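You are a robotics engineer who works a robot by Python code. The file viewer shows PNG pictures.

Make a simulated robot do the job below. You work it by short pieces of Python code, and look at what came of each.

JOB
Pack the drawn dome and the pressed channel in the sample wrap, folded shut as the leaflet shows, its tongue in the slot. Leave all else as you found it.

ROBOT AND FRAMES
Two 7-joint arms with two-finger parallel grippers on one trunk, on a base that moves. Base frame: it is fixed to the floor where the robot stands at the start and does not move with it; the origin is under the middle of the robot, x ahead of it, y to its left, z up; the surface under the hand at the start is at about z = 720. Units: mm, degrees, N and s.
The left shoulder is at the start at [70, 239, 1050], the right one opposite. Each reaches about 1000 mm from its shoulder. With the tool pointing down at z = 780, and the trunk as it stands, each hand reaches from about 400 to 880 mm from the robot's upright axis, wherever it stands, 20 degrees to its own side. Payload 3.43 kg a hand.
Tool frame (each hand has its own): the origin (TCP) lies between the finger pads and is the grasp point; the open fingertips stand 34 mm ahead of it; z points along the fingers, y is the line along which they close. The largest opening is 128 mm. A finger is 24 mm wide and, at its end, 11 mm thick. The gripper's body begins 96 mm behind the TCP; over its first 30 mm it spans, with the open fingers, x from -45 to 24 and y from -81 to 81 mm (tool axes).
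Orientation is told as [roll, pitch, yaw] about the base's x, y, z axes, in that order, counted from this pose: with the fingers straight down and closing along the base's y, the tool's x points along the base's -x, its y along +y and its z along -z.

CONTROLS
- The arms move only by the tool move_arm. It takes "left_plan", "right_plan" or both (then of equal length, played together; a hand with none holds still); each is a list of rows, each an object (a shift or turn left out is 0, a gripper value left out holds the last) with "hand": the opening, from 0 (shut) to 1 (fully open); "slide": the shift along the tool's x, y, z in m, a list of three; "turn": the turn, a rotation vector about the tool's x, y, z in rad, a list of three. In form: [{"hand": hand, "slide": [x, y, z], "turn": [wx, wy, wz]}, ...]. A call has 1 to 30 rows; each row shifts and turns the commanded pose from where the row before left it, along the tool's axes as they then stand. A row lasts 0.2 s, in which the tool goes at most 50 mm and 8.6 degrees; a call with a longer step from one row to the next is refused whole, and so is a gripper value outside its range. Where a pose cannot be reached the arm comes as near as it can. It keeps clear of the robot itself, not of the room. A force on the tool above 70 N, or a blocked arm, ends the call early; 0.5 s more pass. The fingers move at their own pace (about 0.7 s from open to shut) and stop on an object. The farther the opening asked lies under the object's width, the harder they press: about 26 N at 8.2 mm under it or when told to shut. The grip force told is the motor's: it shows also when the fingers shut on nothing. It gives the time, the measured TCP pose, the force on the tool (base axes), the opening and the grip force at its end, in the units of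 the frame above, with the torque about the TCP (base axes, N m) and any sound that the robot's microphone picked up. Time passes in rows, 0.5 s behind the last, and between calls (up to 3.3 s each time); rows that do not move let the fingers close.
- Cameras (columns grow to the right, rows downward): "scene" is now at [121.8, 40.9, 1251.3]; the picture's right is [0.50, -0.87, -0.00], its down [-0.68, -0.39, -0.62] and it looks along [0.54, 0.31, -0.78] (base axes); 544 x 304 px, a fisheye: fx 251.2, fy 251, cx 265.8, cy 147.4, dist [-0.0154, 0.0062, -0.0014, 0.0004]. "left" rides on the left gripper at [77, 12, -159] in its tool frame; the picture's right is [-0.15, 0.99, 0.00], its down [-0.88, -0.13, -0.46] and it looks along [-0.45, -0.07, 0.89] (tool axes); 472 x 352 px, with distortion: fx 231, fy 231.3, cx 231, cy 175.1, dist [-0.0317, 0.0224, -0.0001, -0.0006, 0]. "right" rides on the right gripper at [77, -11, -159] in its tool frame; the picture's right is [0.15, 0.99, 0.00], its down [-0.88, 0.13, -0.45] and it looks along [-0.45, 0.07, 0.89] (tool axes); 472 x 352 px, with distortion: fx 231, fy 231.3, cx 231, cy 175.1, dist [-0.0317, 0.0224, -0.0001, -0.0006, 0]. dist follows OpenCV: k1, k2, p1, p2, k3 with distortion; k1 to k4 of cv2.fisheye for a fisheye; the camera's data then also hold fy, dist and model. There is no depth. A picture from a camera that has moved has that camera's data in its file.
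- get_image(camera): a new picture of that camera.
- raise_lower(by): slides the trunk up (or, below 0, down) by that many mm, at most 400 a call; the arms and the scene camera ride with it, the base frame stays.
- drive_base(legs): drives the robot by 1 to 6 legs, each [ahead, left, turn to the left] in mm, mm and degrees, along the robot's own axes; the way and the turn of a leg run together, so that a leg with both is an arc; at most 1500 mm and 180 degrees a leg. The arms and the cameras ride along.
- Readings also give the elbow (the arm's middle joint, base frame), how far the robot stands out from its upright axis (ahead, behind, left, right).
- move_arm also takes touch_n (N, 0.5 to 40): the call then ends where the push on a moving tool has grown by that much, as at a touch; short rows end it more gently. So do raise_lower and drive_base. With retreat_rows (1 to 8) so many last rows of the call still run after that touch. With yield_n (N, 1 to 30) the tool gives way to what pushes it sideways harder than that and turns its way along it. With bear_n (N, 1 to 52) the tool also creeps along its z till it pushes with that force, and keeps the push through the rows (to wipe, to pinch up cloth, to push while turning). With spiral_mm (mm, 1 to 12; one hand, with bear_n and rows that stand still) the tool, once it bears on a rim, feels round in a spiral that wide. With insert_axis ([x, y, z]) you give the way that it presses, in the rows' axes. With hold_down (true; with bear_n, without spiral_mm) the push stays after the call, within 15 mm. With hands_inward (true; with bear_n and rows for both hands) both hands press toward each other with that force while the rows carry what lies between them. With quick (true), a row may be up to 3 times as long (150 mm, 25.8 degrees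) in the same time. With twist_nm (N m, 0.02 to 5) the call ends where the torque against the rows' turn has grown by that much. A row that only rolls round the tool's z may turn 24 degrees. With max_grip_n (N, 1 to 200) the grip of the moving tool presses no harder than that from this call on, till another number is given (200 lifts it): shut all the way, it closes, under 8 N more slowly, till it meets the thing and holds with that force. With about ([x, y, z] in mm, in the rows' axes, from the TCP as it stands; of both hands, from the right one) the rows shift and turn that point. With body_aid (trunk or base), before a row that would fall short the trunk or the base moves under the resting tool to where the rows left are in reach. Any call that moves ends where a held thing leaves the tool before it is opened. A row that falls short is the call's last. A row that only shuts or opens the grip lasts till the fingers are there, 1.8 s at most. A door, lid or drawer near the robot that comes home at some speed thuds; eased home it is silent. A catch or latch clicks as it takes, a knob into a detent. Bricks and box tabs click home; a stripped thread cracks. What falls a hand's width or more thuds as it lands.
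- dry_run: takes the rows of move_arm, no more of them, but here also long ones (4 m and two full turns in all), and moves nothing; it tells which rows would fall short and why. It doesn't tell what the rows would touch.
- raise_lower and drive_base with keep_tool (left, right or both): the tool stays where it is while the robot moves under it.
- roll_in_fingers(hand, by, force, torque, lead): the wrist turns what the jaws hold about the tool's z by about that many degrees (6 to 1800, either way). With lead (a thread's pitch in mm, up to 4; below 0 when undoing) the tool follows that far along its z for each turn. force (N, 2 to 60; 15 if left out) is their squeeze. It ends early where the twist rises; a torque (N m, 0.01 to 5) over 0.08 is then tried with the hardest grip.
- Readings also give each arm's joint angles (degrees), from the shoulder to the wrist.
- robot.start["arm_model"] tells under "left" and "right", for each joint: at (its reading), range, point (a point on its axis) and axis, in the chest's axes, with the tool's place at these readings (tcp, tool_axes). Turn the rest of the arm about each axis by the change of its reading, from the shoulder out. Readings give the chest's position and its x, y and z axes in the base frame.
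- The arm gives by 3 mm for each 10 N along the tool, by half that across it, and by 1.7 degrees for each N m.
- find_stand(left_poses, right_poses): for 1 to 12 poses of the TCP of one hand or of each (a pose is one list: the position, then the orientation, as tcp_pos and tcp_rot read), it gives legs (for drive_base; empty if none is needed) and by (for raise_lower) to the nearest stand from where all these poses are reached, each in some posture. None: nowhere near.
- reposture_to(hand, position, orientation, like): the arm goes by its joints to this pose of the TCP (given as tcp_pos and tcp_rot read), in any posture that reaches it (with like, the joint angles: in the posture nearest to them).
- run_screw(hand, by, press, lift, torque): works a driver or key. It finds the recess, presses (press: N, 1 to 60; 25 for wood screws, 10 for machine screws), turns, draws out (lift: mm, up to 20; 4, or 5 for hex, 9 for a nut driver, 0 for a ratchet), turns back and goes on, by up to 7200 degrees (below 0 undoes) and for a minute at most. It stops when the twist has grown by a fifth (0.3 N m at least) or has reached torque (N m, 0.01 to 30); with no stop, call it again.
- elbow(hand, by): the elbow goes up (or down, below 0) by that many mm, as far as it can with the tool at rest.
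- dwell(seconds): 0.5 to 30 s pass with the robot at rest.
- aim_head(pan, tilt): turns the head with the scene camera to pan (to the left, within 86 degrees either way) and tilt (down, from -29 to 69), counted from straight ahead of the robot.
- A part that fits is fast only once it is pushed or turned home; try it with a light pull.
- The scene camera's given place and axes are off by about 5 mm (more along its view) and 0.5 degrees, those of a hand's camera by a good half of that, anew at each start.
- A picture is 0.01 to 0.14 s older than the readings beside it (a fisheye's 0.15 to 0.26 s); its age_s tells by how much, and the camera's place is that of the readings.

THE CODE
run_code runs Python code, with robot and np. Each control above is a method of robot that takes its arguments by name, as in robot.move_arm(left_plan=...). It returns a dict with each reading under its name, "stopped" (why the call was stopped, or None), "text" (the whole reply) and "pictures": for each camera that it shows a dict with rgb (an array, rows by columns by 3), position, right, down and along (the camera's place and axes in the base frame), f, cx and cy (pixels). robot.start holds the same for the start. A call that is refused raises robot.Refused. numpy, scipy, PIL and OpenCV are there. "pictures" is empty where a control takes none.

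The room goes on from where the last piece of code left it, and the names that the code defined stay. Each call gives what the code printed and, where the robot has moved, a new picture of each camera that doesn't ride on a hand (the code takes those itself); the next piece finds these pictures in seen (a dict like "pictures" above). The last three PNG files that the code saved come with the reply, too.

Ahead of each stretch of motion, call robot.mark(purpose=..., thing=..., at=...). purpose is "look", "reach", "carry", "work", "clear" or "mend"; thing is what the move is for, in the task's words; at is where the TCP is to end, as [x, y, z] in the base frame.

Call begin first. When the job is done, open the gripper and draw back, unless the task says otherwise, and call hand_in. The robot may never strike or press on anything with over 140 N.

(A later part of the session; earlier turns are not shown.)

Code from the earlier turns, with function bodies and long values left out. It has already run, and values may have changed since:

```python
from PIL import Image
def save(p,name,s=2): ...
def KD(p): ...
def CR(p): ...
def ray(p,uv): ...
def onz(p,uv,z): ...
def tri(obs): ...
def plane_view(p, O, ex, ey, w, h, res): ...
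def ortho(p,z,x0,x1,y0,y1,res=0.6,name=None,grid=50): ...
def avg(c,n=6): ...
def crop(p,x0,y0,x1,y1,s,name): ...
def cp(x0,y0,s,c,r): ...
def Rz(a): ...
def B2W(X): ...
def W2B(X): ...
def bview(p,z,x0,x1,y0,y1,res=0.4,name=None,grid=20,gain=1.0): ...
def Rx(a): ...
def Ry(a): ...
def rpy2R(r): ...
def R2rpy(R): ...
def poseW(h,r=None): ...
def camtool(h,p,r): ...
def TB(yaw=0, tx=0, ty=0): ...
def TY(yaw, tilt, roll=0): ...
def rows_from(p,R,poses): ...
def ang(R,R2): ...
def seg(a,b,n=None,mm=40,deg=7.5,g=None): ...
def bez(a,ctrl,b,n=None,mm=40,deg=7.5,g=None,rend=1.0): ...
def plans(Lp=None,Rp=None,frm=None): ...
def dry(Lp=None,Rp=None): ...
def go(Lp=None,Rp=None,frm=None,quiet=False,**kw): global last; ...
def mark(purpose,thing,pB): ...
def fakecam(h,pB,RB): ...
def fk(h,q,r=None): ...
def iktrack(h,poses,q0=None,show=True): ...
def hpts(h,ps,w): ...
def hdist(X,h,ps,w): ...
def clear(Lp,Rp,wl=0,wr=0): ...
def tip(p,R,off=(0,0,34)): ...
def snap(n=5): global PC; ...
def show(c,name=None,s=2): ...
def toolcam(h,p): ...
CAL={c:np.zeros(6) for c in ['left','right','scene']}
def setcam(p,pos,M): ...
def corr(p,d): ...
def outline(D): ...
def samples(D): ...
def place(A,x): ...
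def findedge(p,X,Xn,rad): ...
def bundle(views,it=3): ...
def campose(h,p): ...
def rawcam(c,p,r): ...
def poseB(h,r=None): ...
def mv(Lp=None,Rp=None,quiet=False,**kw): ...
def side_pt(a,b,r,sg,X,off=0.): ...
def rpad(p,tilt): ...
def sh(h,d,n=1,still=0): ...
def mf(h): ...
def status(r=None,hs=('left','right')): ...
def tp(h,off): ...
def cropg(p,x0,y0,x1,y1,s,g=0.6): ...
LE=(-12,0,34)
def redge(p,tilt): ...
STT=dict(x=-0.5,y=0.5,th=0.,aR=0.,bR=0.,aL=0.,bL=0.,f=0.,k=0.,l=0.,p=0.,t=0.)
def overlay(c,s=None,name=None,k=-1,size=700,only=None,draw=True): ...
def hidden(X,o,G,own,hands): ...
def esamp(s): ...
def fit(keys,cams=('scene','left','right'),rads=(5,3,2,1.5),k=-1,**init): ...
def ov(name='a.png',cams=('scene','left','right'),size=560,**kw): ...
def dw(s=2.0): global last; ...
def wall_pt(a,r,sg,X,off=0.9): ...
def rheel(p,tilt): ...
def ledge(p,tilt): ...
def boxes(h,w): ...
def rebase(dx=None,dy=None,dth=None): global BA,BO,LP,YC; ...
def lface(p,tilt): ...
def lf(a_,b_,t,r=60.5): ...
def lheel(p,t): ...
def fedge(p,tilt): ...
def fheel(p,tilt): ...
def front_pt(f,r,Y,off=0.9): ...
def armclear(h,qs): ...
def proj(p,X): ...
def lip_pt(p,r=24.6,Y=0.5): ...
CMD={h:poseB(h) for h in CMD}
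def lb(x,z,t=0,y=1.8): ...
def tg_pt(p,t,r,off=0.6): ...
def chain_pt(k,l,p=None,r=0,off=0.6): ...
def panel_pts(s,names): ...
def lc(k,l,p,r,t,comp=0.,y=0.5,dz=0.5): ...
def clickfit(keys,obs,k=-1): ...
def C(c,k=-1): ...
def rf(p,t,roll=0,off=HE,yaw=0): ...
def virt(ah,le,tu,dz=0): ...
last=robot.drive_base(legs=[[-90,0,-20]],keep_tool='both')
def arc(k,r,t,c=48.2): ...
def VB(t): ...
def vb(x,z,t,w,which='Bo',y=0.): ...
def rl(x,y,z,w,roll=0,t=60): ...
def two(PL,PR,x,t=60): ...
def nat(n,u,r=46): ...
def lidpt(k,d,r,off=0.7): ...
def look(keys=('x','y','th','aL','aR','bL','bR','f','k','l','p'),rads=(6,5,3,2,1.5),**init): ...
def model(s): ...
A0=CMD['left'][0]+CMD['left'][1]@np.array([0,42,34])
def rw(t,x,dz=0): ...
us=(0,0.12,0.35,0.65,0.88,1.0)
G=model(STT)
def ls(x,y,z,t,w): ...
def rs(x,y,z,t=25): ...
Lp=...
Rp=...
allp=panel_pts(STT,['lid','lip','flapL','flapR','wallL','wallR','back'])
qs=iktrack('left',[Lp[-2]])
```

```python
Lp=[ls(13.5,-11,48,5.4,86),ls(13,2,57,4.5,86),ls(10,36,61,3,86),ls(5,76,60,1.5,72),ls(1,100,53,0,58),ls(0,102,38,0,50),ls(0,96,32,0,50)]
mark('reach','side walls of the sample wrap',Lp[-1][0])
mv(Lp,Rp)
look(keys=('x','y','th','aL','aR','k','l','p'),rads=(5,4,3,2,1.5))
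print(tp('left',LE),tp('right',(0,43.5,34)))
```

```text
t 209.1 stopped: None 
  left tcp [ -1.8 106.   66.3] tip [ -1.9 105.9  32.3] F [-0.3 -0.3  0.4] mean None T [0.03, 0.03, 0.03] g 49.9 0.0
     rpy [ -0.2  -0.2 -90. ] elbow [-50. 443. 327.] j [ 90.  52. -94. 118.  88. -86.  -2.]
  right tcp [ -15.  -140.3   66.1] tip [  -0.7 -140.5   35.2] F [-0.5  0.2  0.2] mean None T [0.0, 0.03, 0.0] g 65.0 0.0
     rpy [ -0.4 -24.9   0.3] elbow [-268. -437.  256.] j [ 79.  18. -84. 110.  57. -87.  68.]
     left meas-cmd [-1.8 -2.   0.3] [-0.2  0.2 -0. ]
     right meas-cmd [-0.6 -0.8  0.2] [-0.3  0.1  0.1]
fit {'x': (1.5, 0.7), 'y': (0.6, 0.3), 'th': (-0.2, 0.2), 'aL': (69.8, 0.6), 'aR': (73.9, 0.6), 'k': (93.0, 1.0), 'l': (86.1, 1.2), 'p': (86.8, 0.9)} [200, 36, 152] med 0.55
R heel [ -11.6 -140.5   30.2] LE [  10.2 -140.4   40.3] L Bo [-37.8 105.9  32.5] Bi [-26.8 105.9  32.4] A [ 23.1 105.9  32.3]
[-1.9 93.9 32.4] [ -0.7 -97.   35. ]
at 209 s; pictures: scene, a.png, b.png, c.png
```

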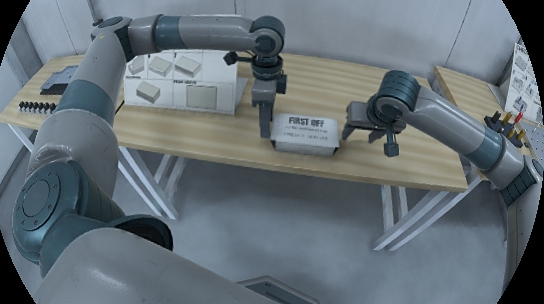

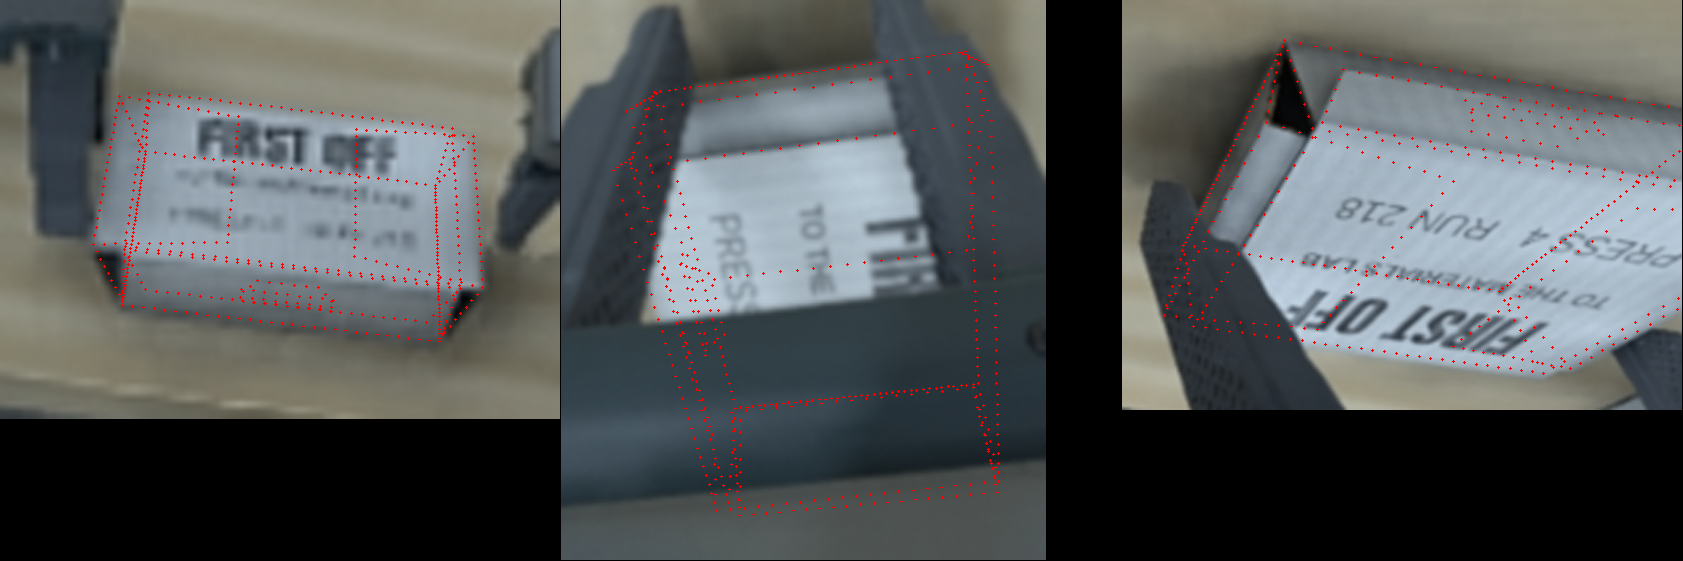

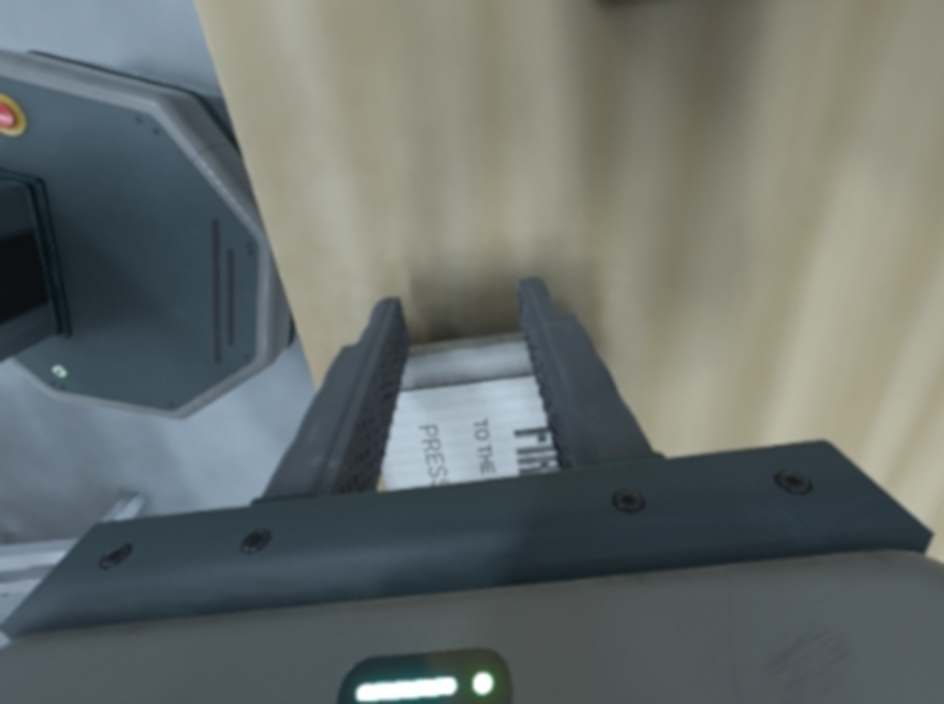

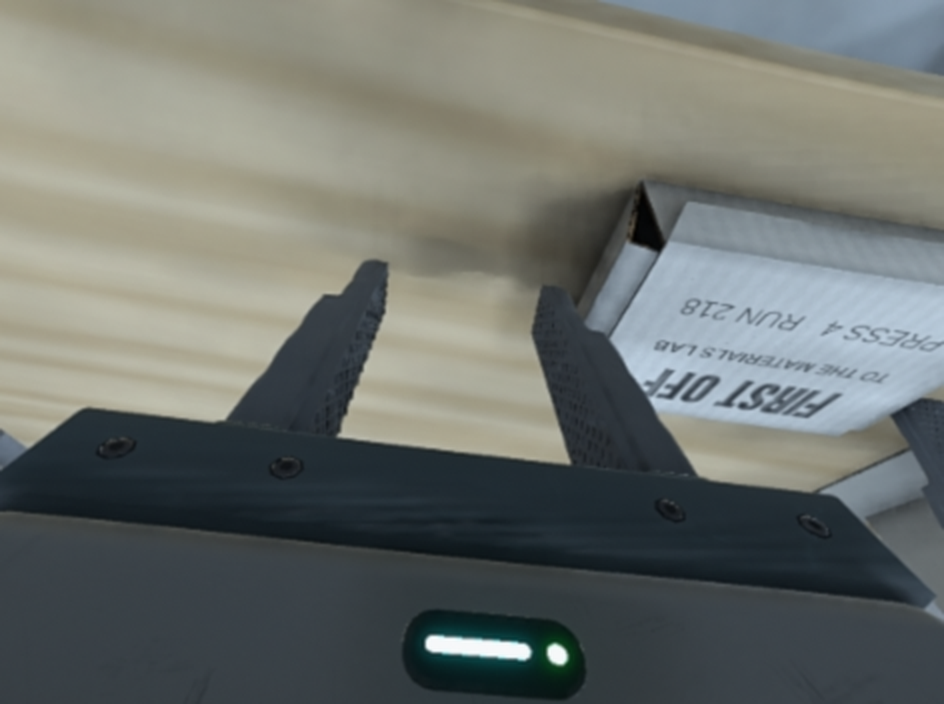

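```python
us=(0.2,0.42,0.64,0.84,1.0)
Lp=[ls(1,96-17.8*u,32+2.5*u,0,50) for u in us]
Rp=[rs(0.5,-96+21.3*u,35+1.0*u,25) for u in us]
mark('work','side walls of the sample wrap',Lp[-1][0])
mv(Lp+[Lp[-1]]*2,Rp)
look(keys=('x','y','th','aL','aR','k','l','p'),rads=(4,3,2,1.5),aL=89,aR=89,bL=91,bR=91,k=90,l=89.5,x=0)
print(tp('left',LE),tp('right',(0,43.5,34)))
Image.fromarray(cropg(PC['scene'],245,95,375,175,8,1)).save('a.png')
```

```text
t 210.7 stopped: None 
  left tcp [ 0.8 89.7 69.3] tip [ 0.7 89.5 35.3] F [-0.2  1.2 -0.1] mean [0.08, 1.09, -0.4] T [0.01, -0.0, 0.04] g 49.9 0.1
     rpy [ -0.2  -0.2 -90. ] elbow [-42. 424. 328.] j [ 90.  50. -93. 117.  88. -87.  -1.]
  right tcp [ -14.2 -120.1   66. ] tip [   0.2 -120.3   35.2] F [-0.5 -1.4 -0.1] mean [0.13, -0.78, -0.33] T [-0.02, -0.0, 0.01] g 65.1 0.0
     rpy [ -0.5 -25.    0.3] elbow [-257. -422.  255.] j [ 79.  15. -84. 109.  57. -88.  70.]
     left meas-cmd [-0.2 -0.5  0.8] [-0.2  0.2  0. ]
     right meas-cmd [-0.3 -1.9 -0.8] [-0.4  0.   0.1]
fit {'x': (-1.5, 0.2), 'y': (0.0, 0.3), 'th': (0.1, 0.1), 'aL': (90.5, 0.6), 'aR': (89.9, 0.5), 'k': (87.3, 0.7), 'l': (93.6, 1.0), 'p': (84.6, 0.8)} [219, 31, 162] med 0.37
R heel [ -10.7 -120.4   30.1] LE [  11.  -120.3   40.2] L Bo [-35.2  89.5  35.5] Bi [-24.2  89.5  35.4] A [25.7 89.5 35.2]
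[ 0.7 77.5 35.4] [  0.1 -76.8  34.9]
at 211 s; pictures: scene, b.png, c.png, a.png
```

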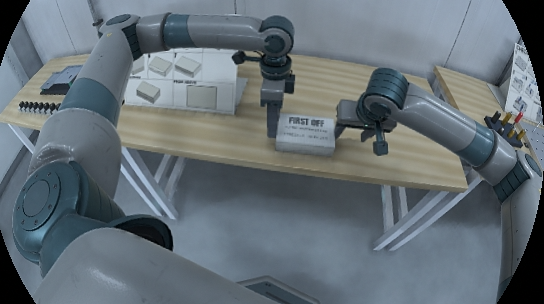

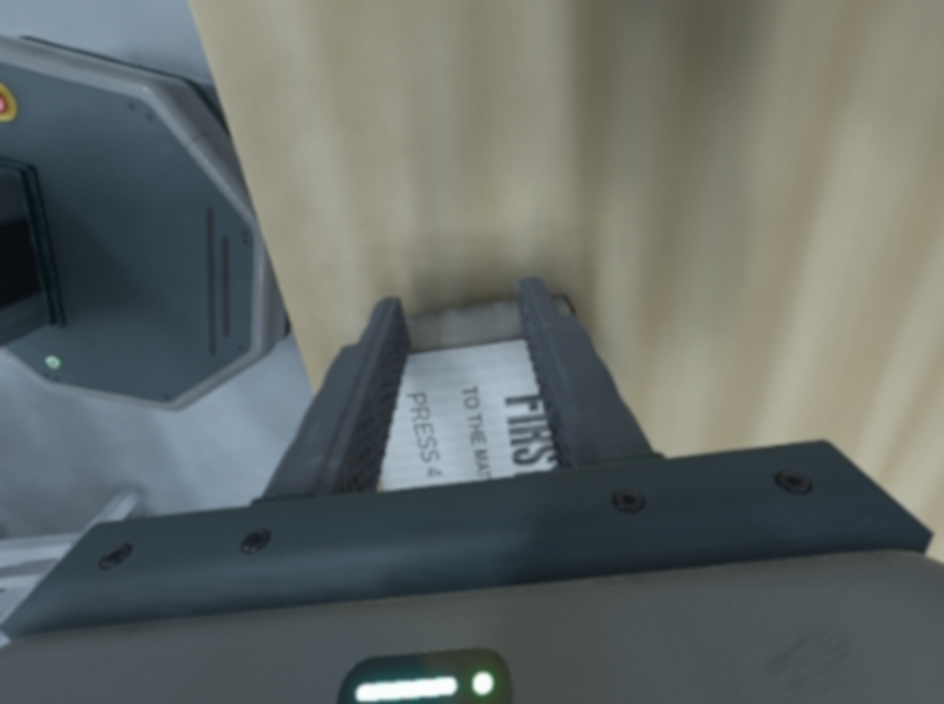

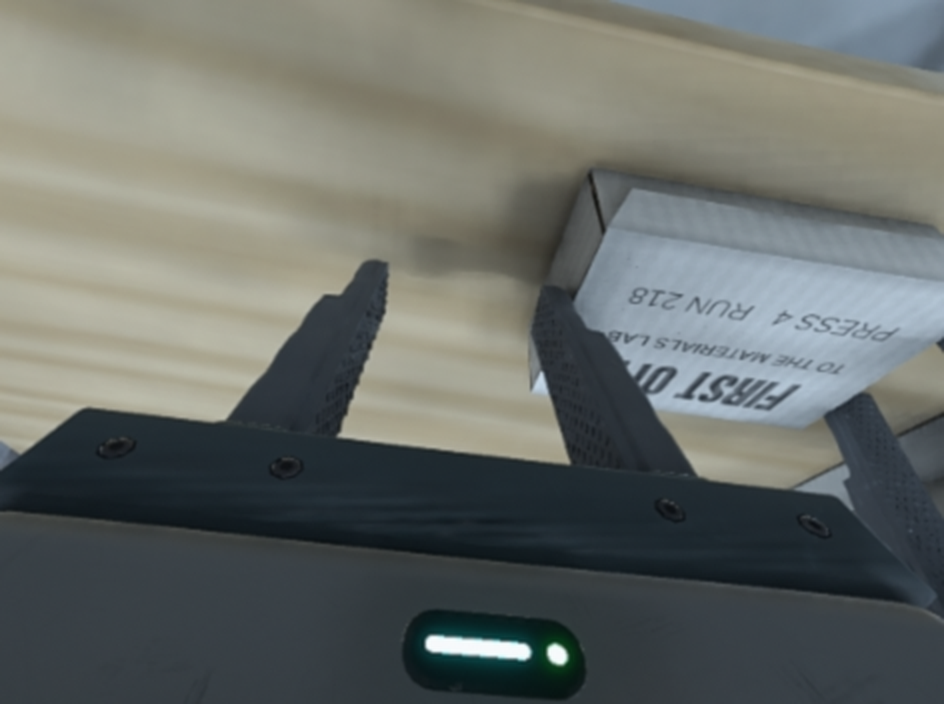

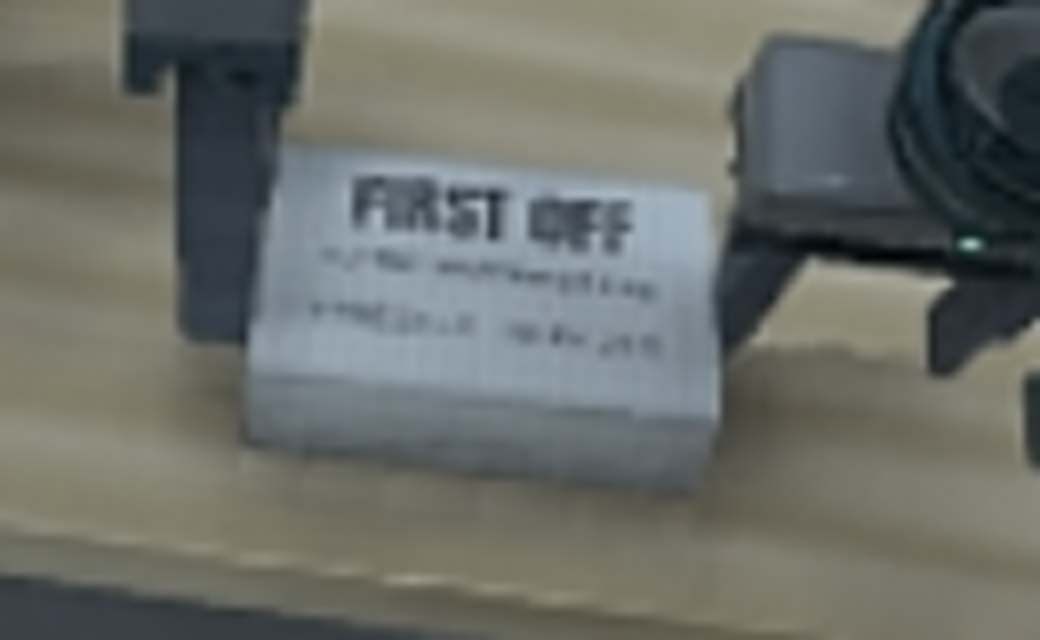

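```python
Lp=[ls(1,82,34.5,0,50),ls(1,92,36,0,50),ls(1,104,44,0,50)]
Rp=[rs(0.5,-79,36),rs(-1,-89,37.5),rs(-5,-102,45)]
mark('clear','sample wrap',ls(-20,130,140,0,50)[0])
mv(Lp,Rp)
look(keys=('x','y','th','aL','aR','k','l','p'),rads=(4,3,2,1.5),aL=86,aR=86)
Image.fromarray(cropg(PC['scene'],245,95,375,175,8,1)).save('a.png')
```

```text
t 211.9 stopped: None 
  left tcp [  0.7 116.3  78.2] tip [  0.5 116.1  44.2] F [-0.2  0.2 -0.7] mean None T [0.02, 0.0, 0.01] g 49.9 0.0
     rpy [ -0.2  -0.3 -90.1] elbow [-56. 451. 329.] j [ 90.  54. -93. 118.  89. -88.  -4.]
  right tcp [ -18.7 -145.6   74.3] tip [  -4.3 -145.8   43.5] F [-0.6 -1.  -0.3] mean None T [0.01, -0.01, 0.0] g 65.3 0.1
     rpy [ -0.4 -25.    0.3] elbow [-273. -445.  256.] j [ 79.  19. -83. 111.  58. -88.  68.]
     left meas-cmd [-0.3  0.3  0.2] [-0.3  0.2 -0.1]
     right meas-cmd [ 0.7 -0.1 -1.5] [-0.4  0.   0.1]
fit {'x': (-1.0, 0.2), 'y': (1.0, 0.3), 'th': (0.3, 0.2), 'aL': (89.7, 0.6), 'aR': (89.8, 0.5), 'k': (87.0, 0.5), 'l': (94.0, 0.8), 'p': (84.3, 0.8)} [295, 32, 186] med 0.32
R heel [ -15.2 -145.8   38.4] LE [   6.6 -145.7   48.6] L Bo [-35.4 116.2  44.3] Bi [-24.4 116.1  44.3] A [ 25.5 116.1  44.1]
at 212 s; pictures: scene, b.png, c.png, a.png
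```

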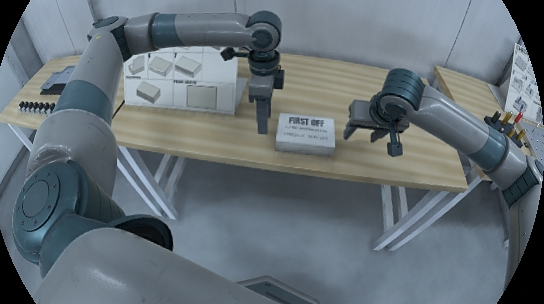

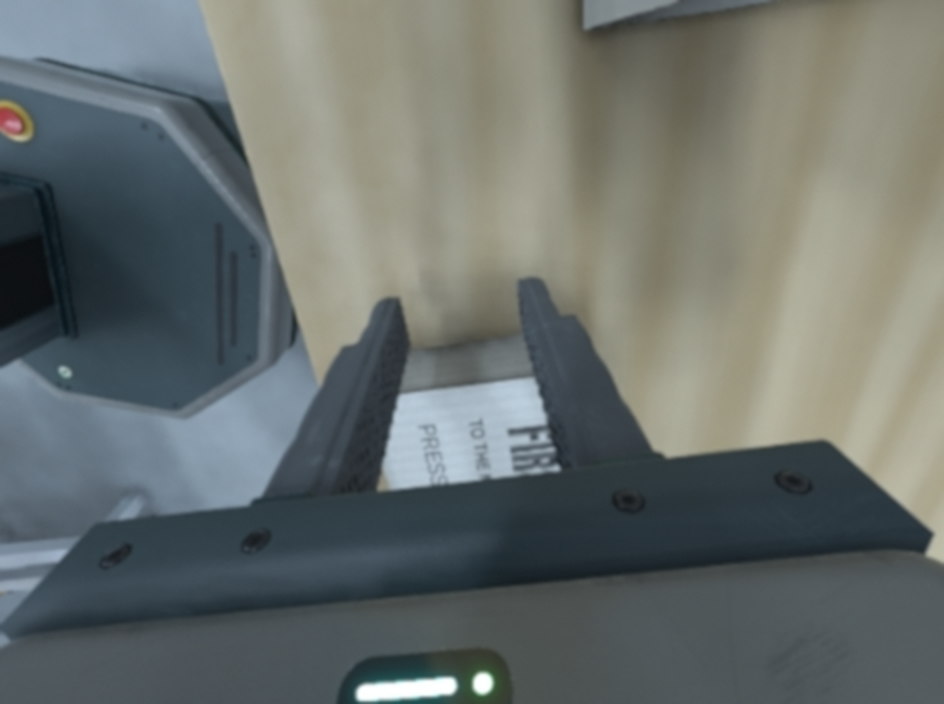

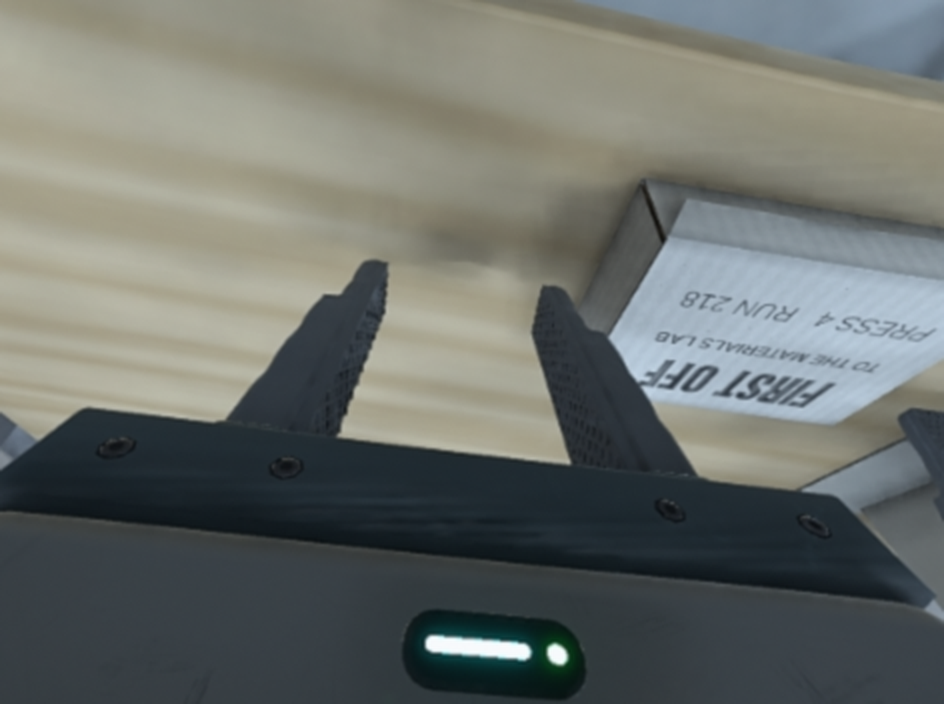

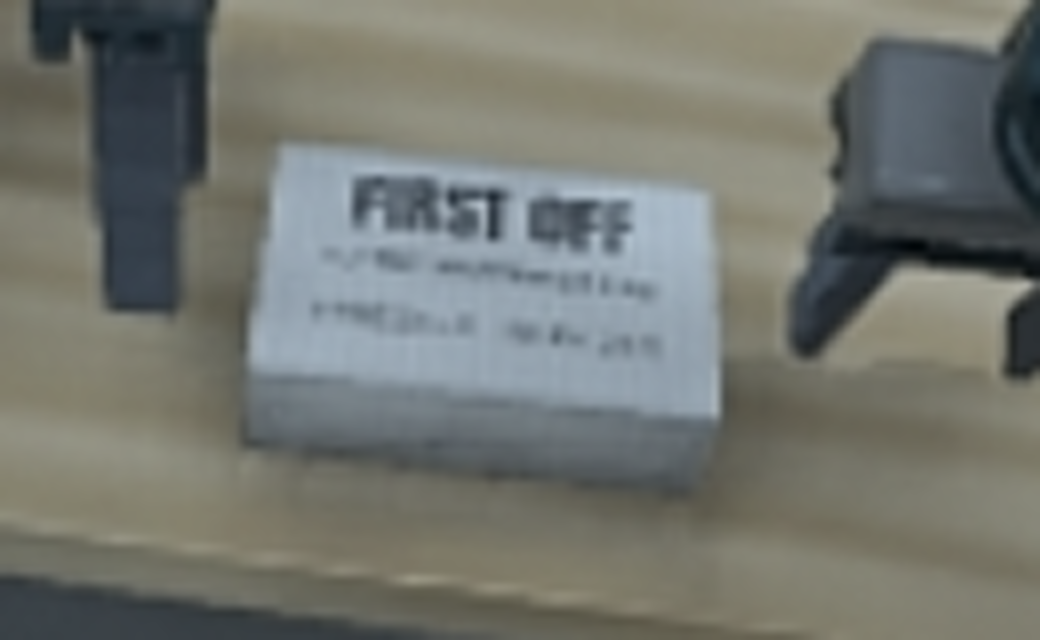

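```python
p0=corr(robot.start['pictures']['scene'],CAL['scene'])
ims=[bview(p0,0,-140,360,-330,330,0.8,None,20),bview(C('scene'),0,-140,360,-330,330,0.8,None,20)]
Image.fromarray(np.hstack(ims)).save('a.png')
Image.fromarray(np.vstack([robot.start['pictures']['scene']['rgb'],PC['scene']['rgb']])).resize((1088,1216),Image.LANCZOS).save('b.png')
Lp=seg(CMD['left'],ls(-25,118,150,0,128),n=4,g=128);Rp=seg(CMD['right'],rs(-45,-135,145),n=4,g=128)
Rp[0]=(Rp[0][0],Rp[0][1],65);Rp[1]=(Rp[1][0],Rp[1][1],80)
clear(Lp,Rp,128,128);qs=iktrack('left',Lp[-1:]);armclear('left',qs);iktrack('right',Rp[-1:]);print(robot.dry_run(**plans(Lp,Rp,CMD))['text'])
```

```text
min clearance hand-hand, L-leaflet, R-leaflet, L z, R z: [144.3  86.9 308.3  70.5  64.9]
left err 0.0 0.0 q [100.  56. -88. 122. 100. -96.  -1.] elbow [-65. 463. 380.] wrist [-25. 130. 420.]
left arm axis to leaflet [264.]
right err 0.0 0.0 q [ 87.  24. -76. 118.  70. -94.  69.] elbow [-292. -481.  316.] wrist [-159. -179.  390.]
every row is in reach
at 212 s; pictures: scene, a.png, b.png
```

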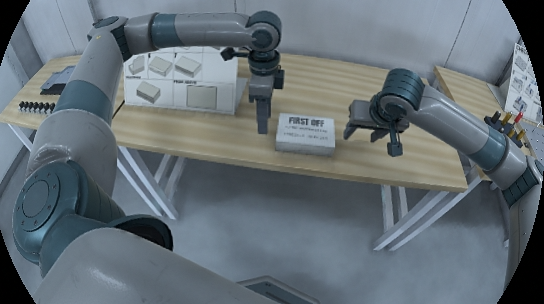

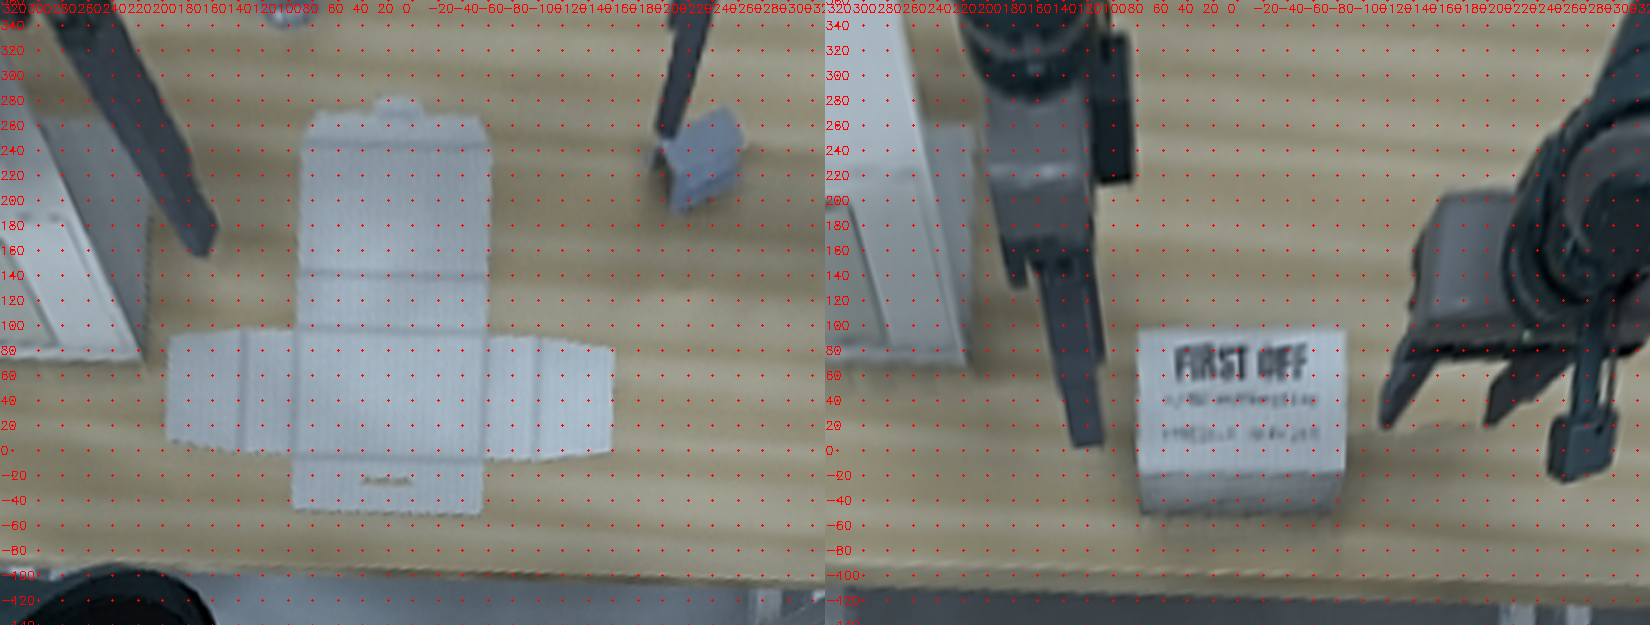

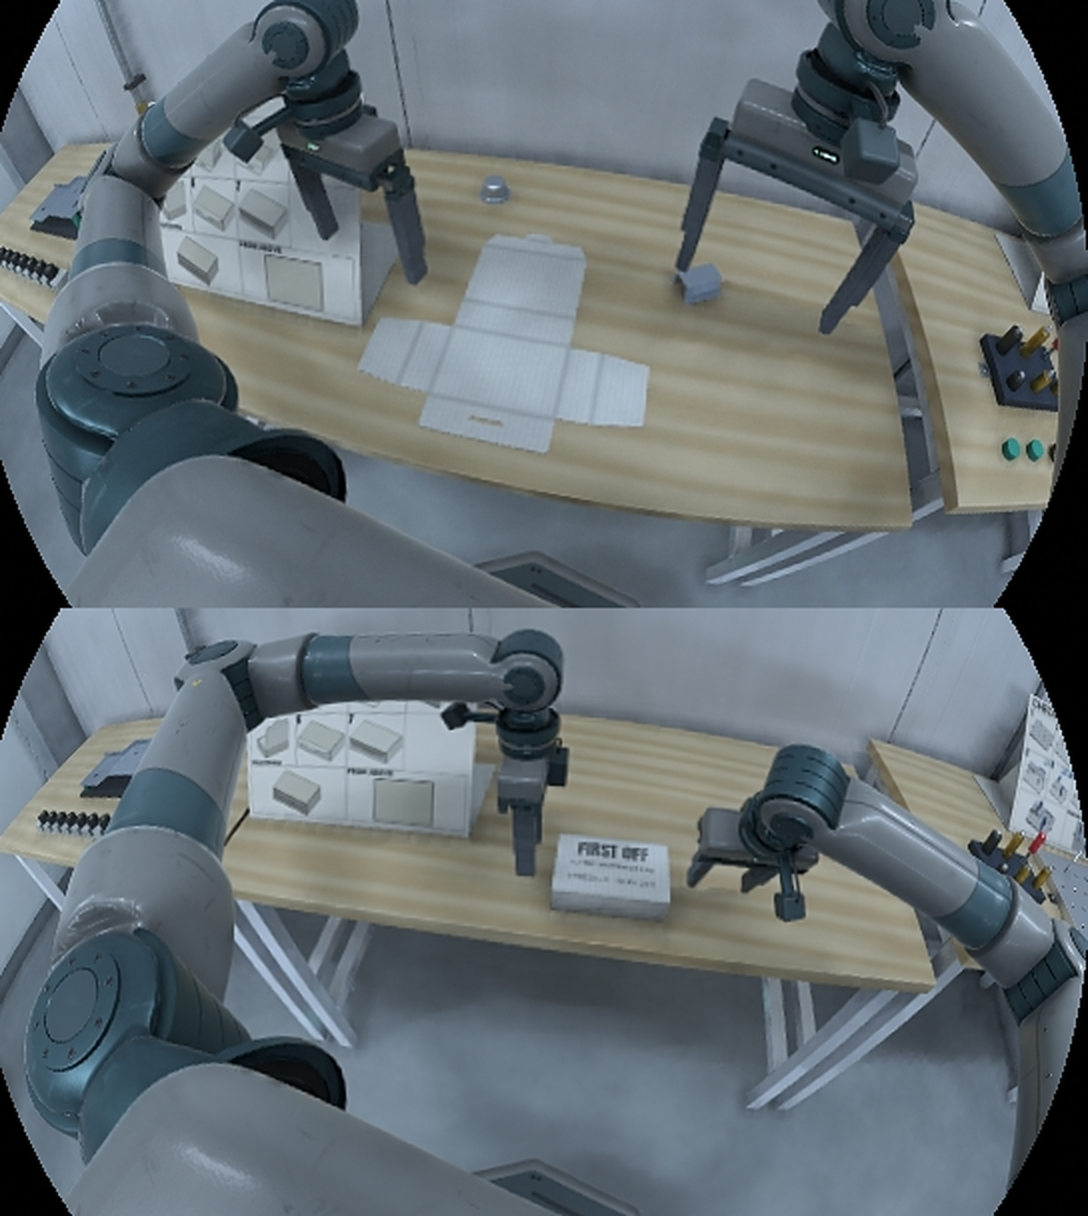

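```python
mark('clear','sample wrap',Lp[-1][0])
mv(Lp,Rp)
dw(3.0);print(last.get('heard'))
look(keys=('x','y','th','aL','aR','k','l','p'),rads=(4,3,2,1.5))
Image.fromarray(cropg(PC['scene'],245,95,375,175,8,1)).save('a.png')
```

```text
t 213.3 stopped: None 
  left tcp [-23.6 130.3 183.2] tip [-23.6 130.1 149.2] F [ 0.2  0.  -0.2] mean None T [-0.01, 0.0, 0.01] g 127.9 0.1
     rpy [ -0.1  -0.3 -89.9] elbow [-65. 464. 382.] j [100.  56. -87. 122. 100. -96.  -1.]
  right tcp [ -58.5 -180.3  175.2] tip [ -44.2 -180.3  144.4] F [0.  0.6 0.5] mean None T [-0.01, 0.01, -0.04] g 127.6 0.0
     rpy [ -0.1 -25.    0.2] elbow [-292. -483.  319.] j [ 87.  25. -77. 118.  69. -93.  69.]
     left meas-cmd [ 1.4  0.3 -0.8] [-0.3  0.1  0.1]
     right meas-cmd [ 0.9 -1.8 -0.6] [-0.1  0.   0.1]
dwell L [0.13, 0.04, 0.0] R [-0.24, 0.04, 0.04]
None
fit {'x': (-1.2, 0.2), 'y': (1.0, 0.2), 'th': (0.2, 0.1), 'aL': (90.2, 0.5), 'aR': (90.3, 0.5), 'k': (87.9, 0.5), 'l': (92.3, 0.6), 'p': (84.0, 0.9)} [268, 178, 274] med 0.34
R heel [ -55.1 -180.1  139.6] LE [ -33.3 -180.1  149.8] L Bo [-99.  130.2 149.6] Bi [-88.  130.2 149.6] A [ 39.9 130.3 149.3]
at 216 s; pictures: scene, b.png, c.png, a.png
```

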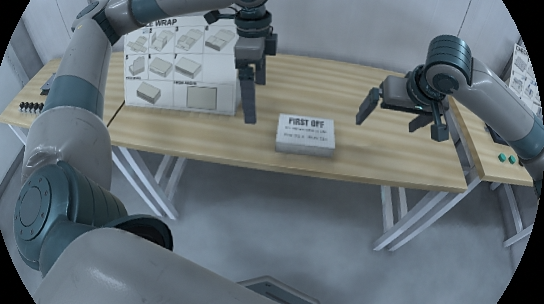

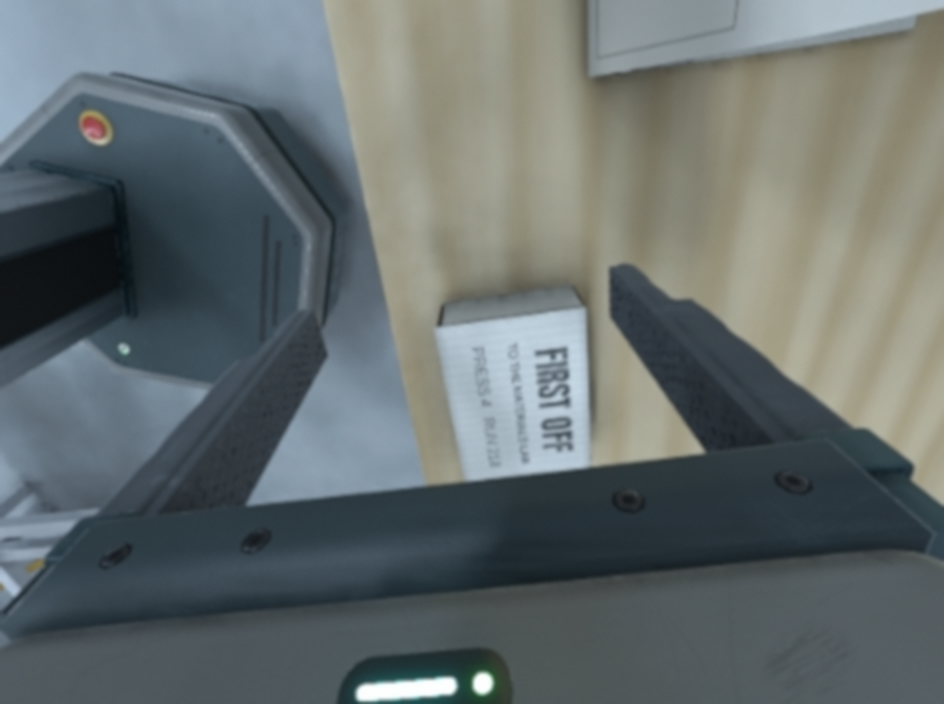

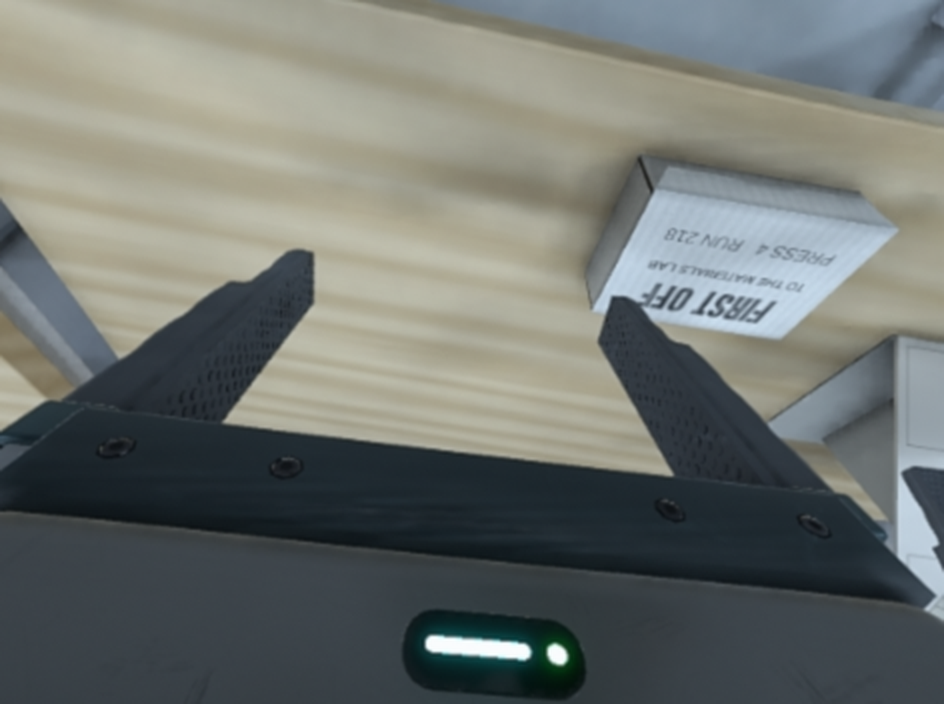

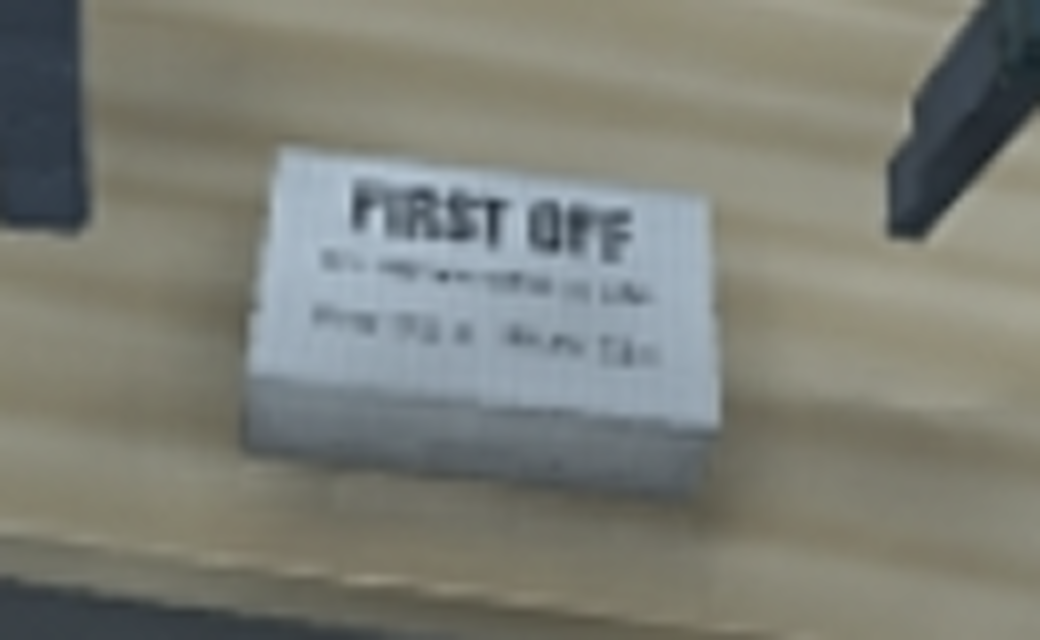

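Request:
hand_in()

```text
Handed in.
```

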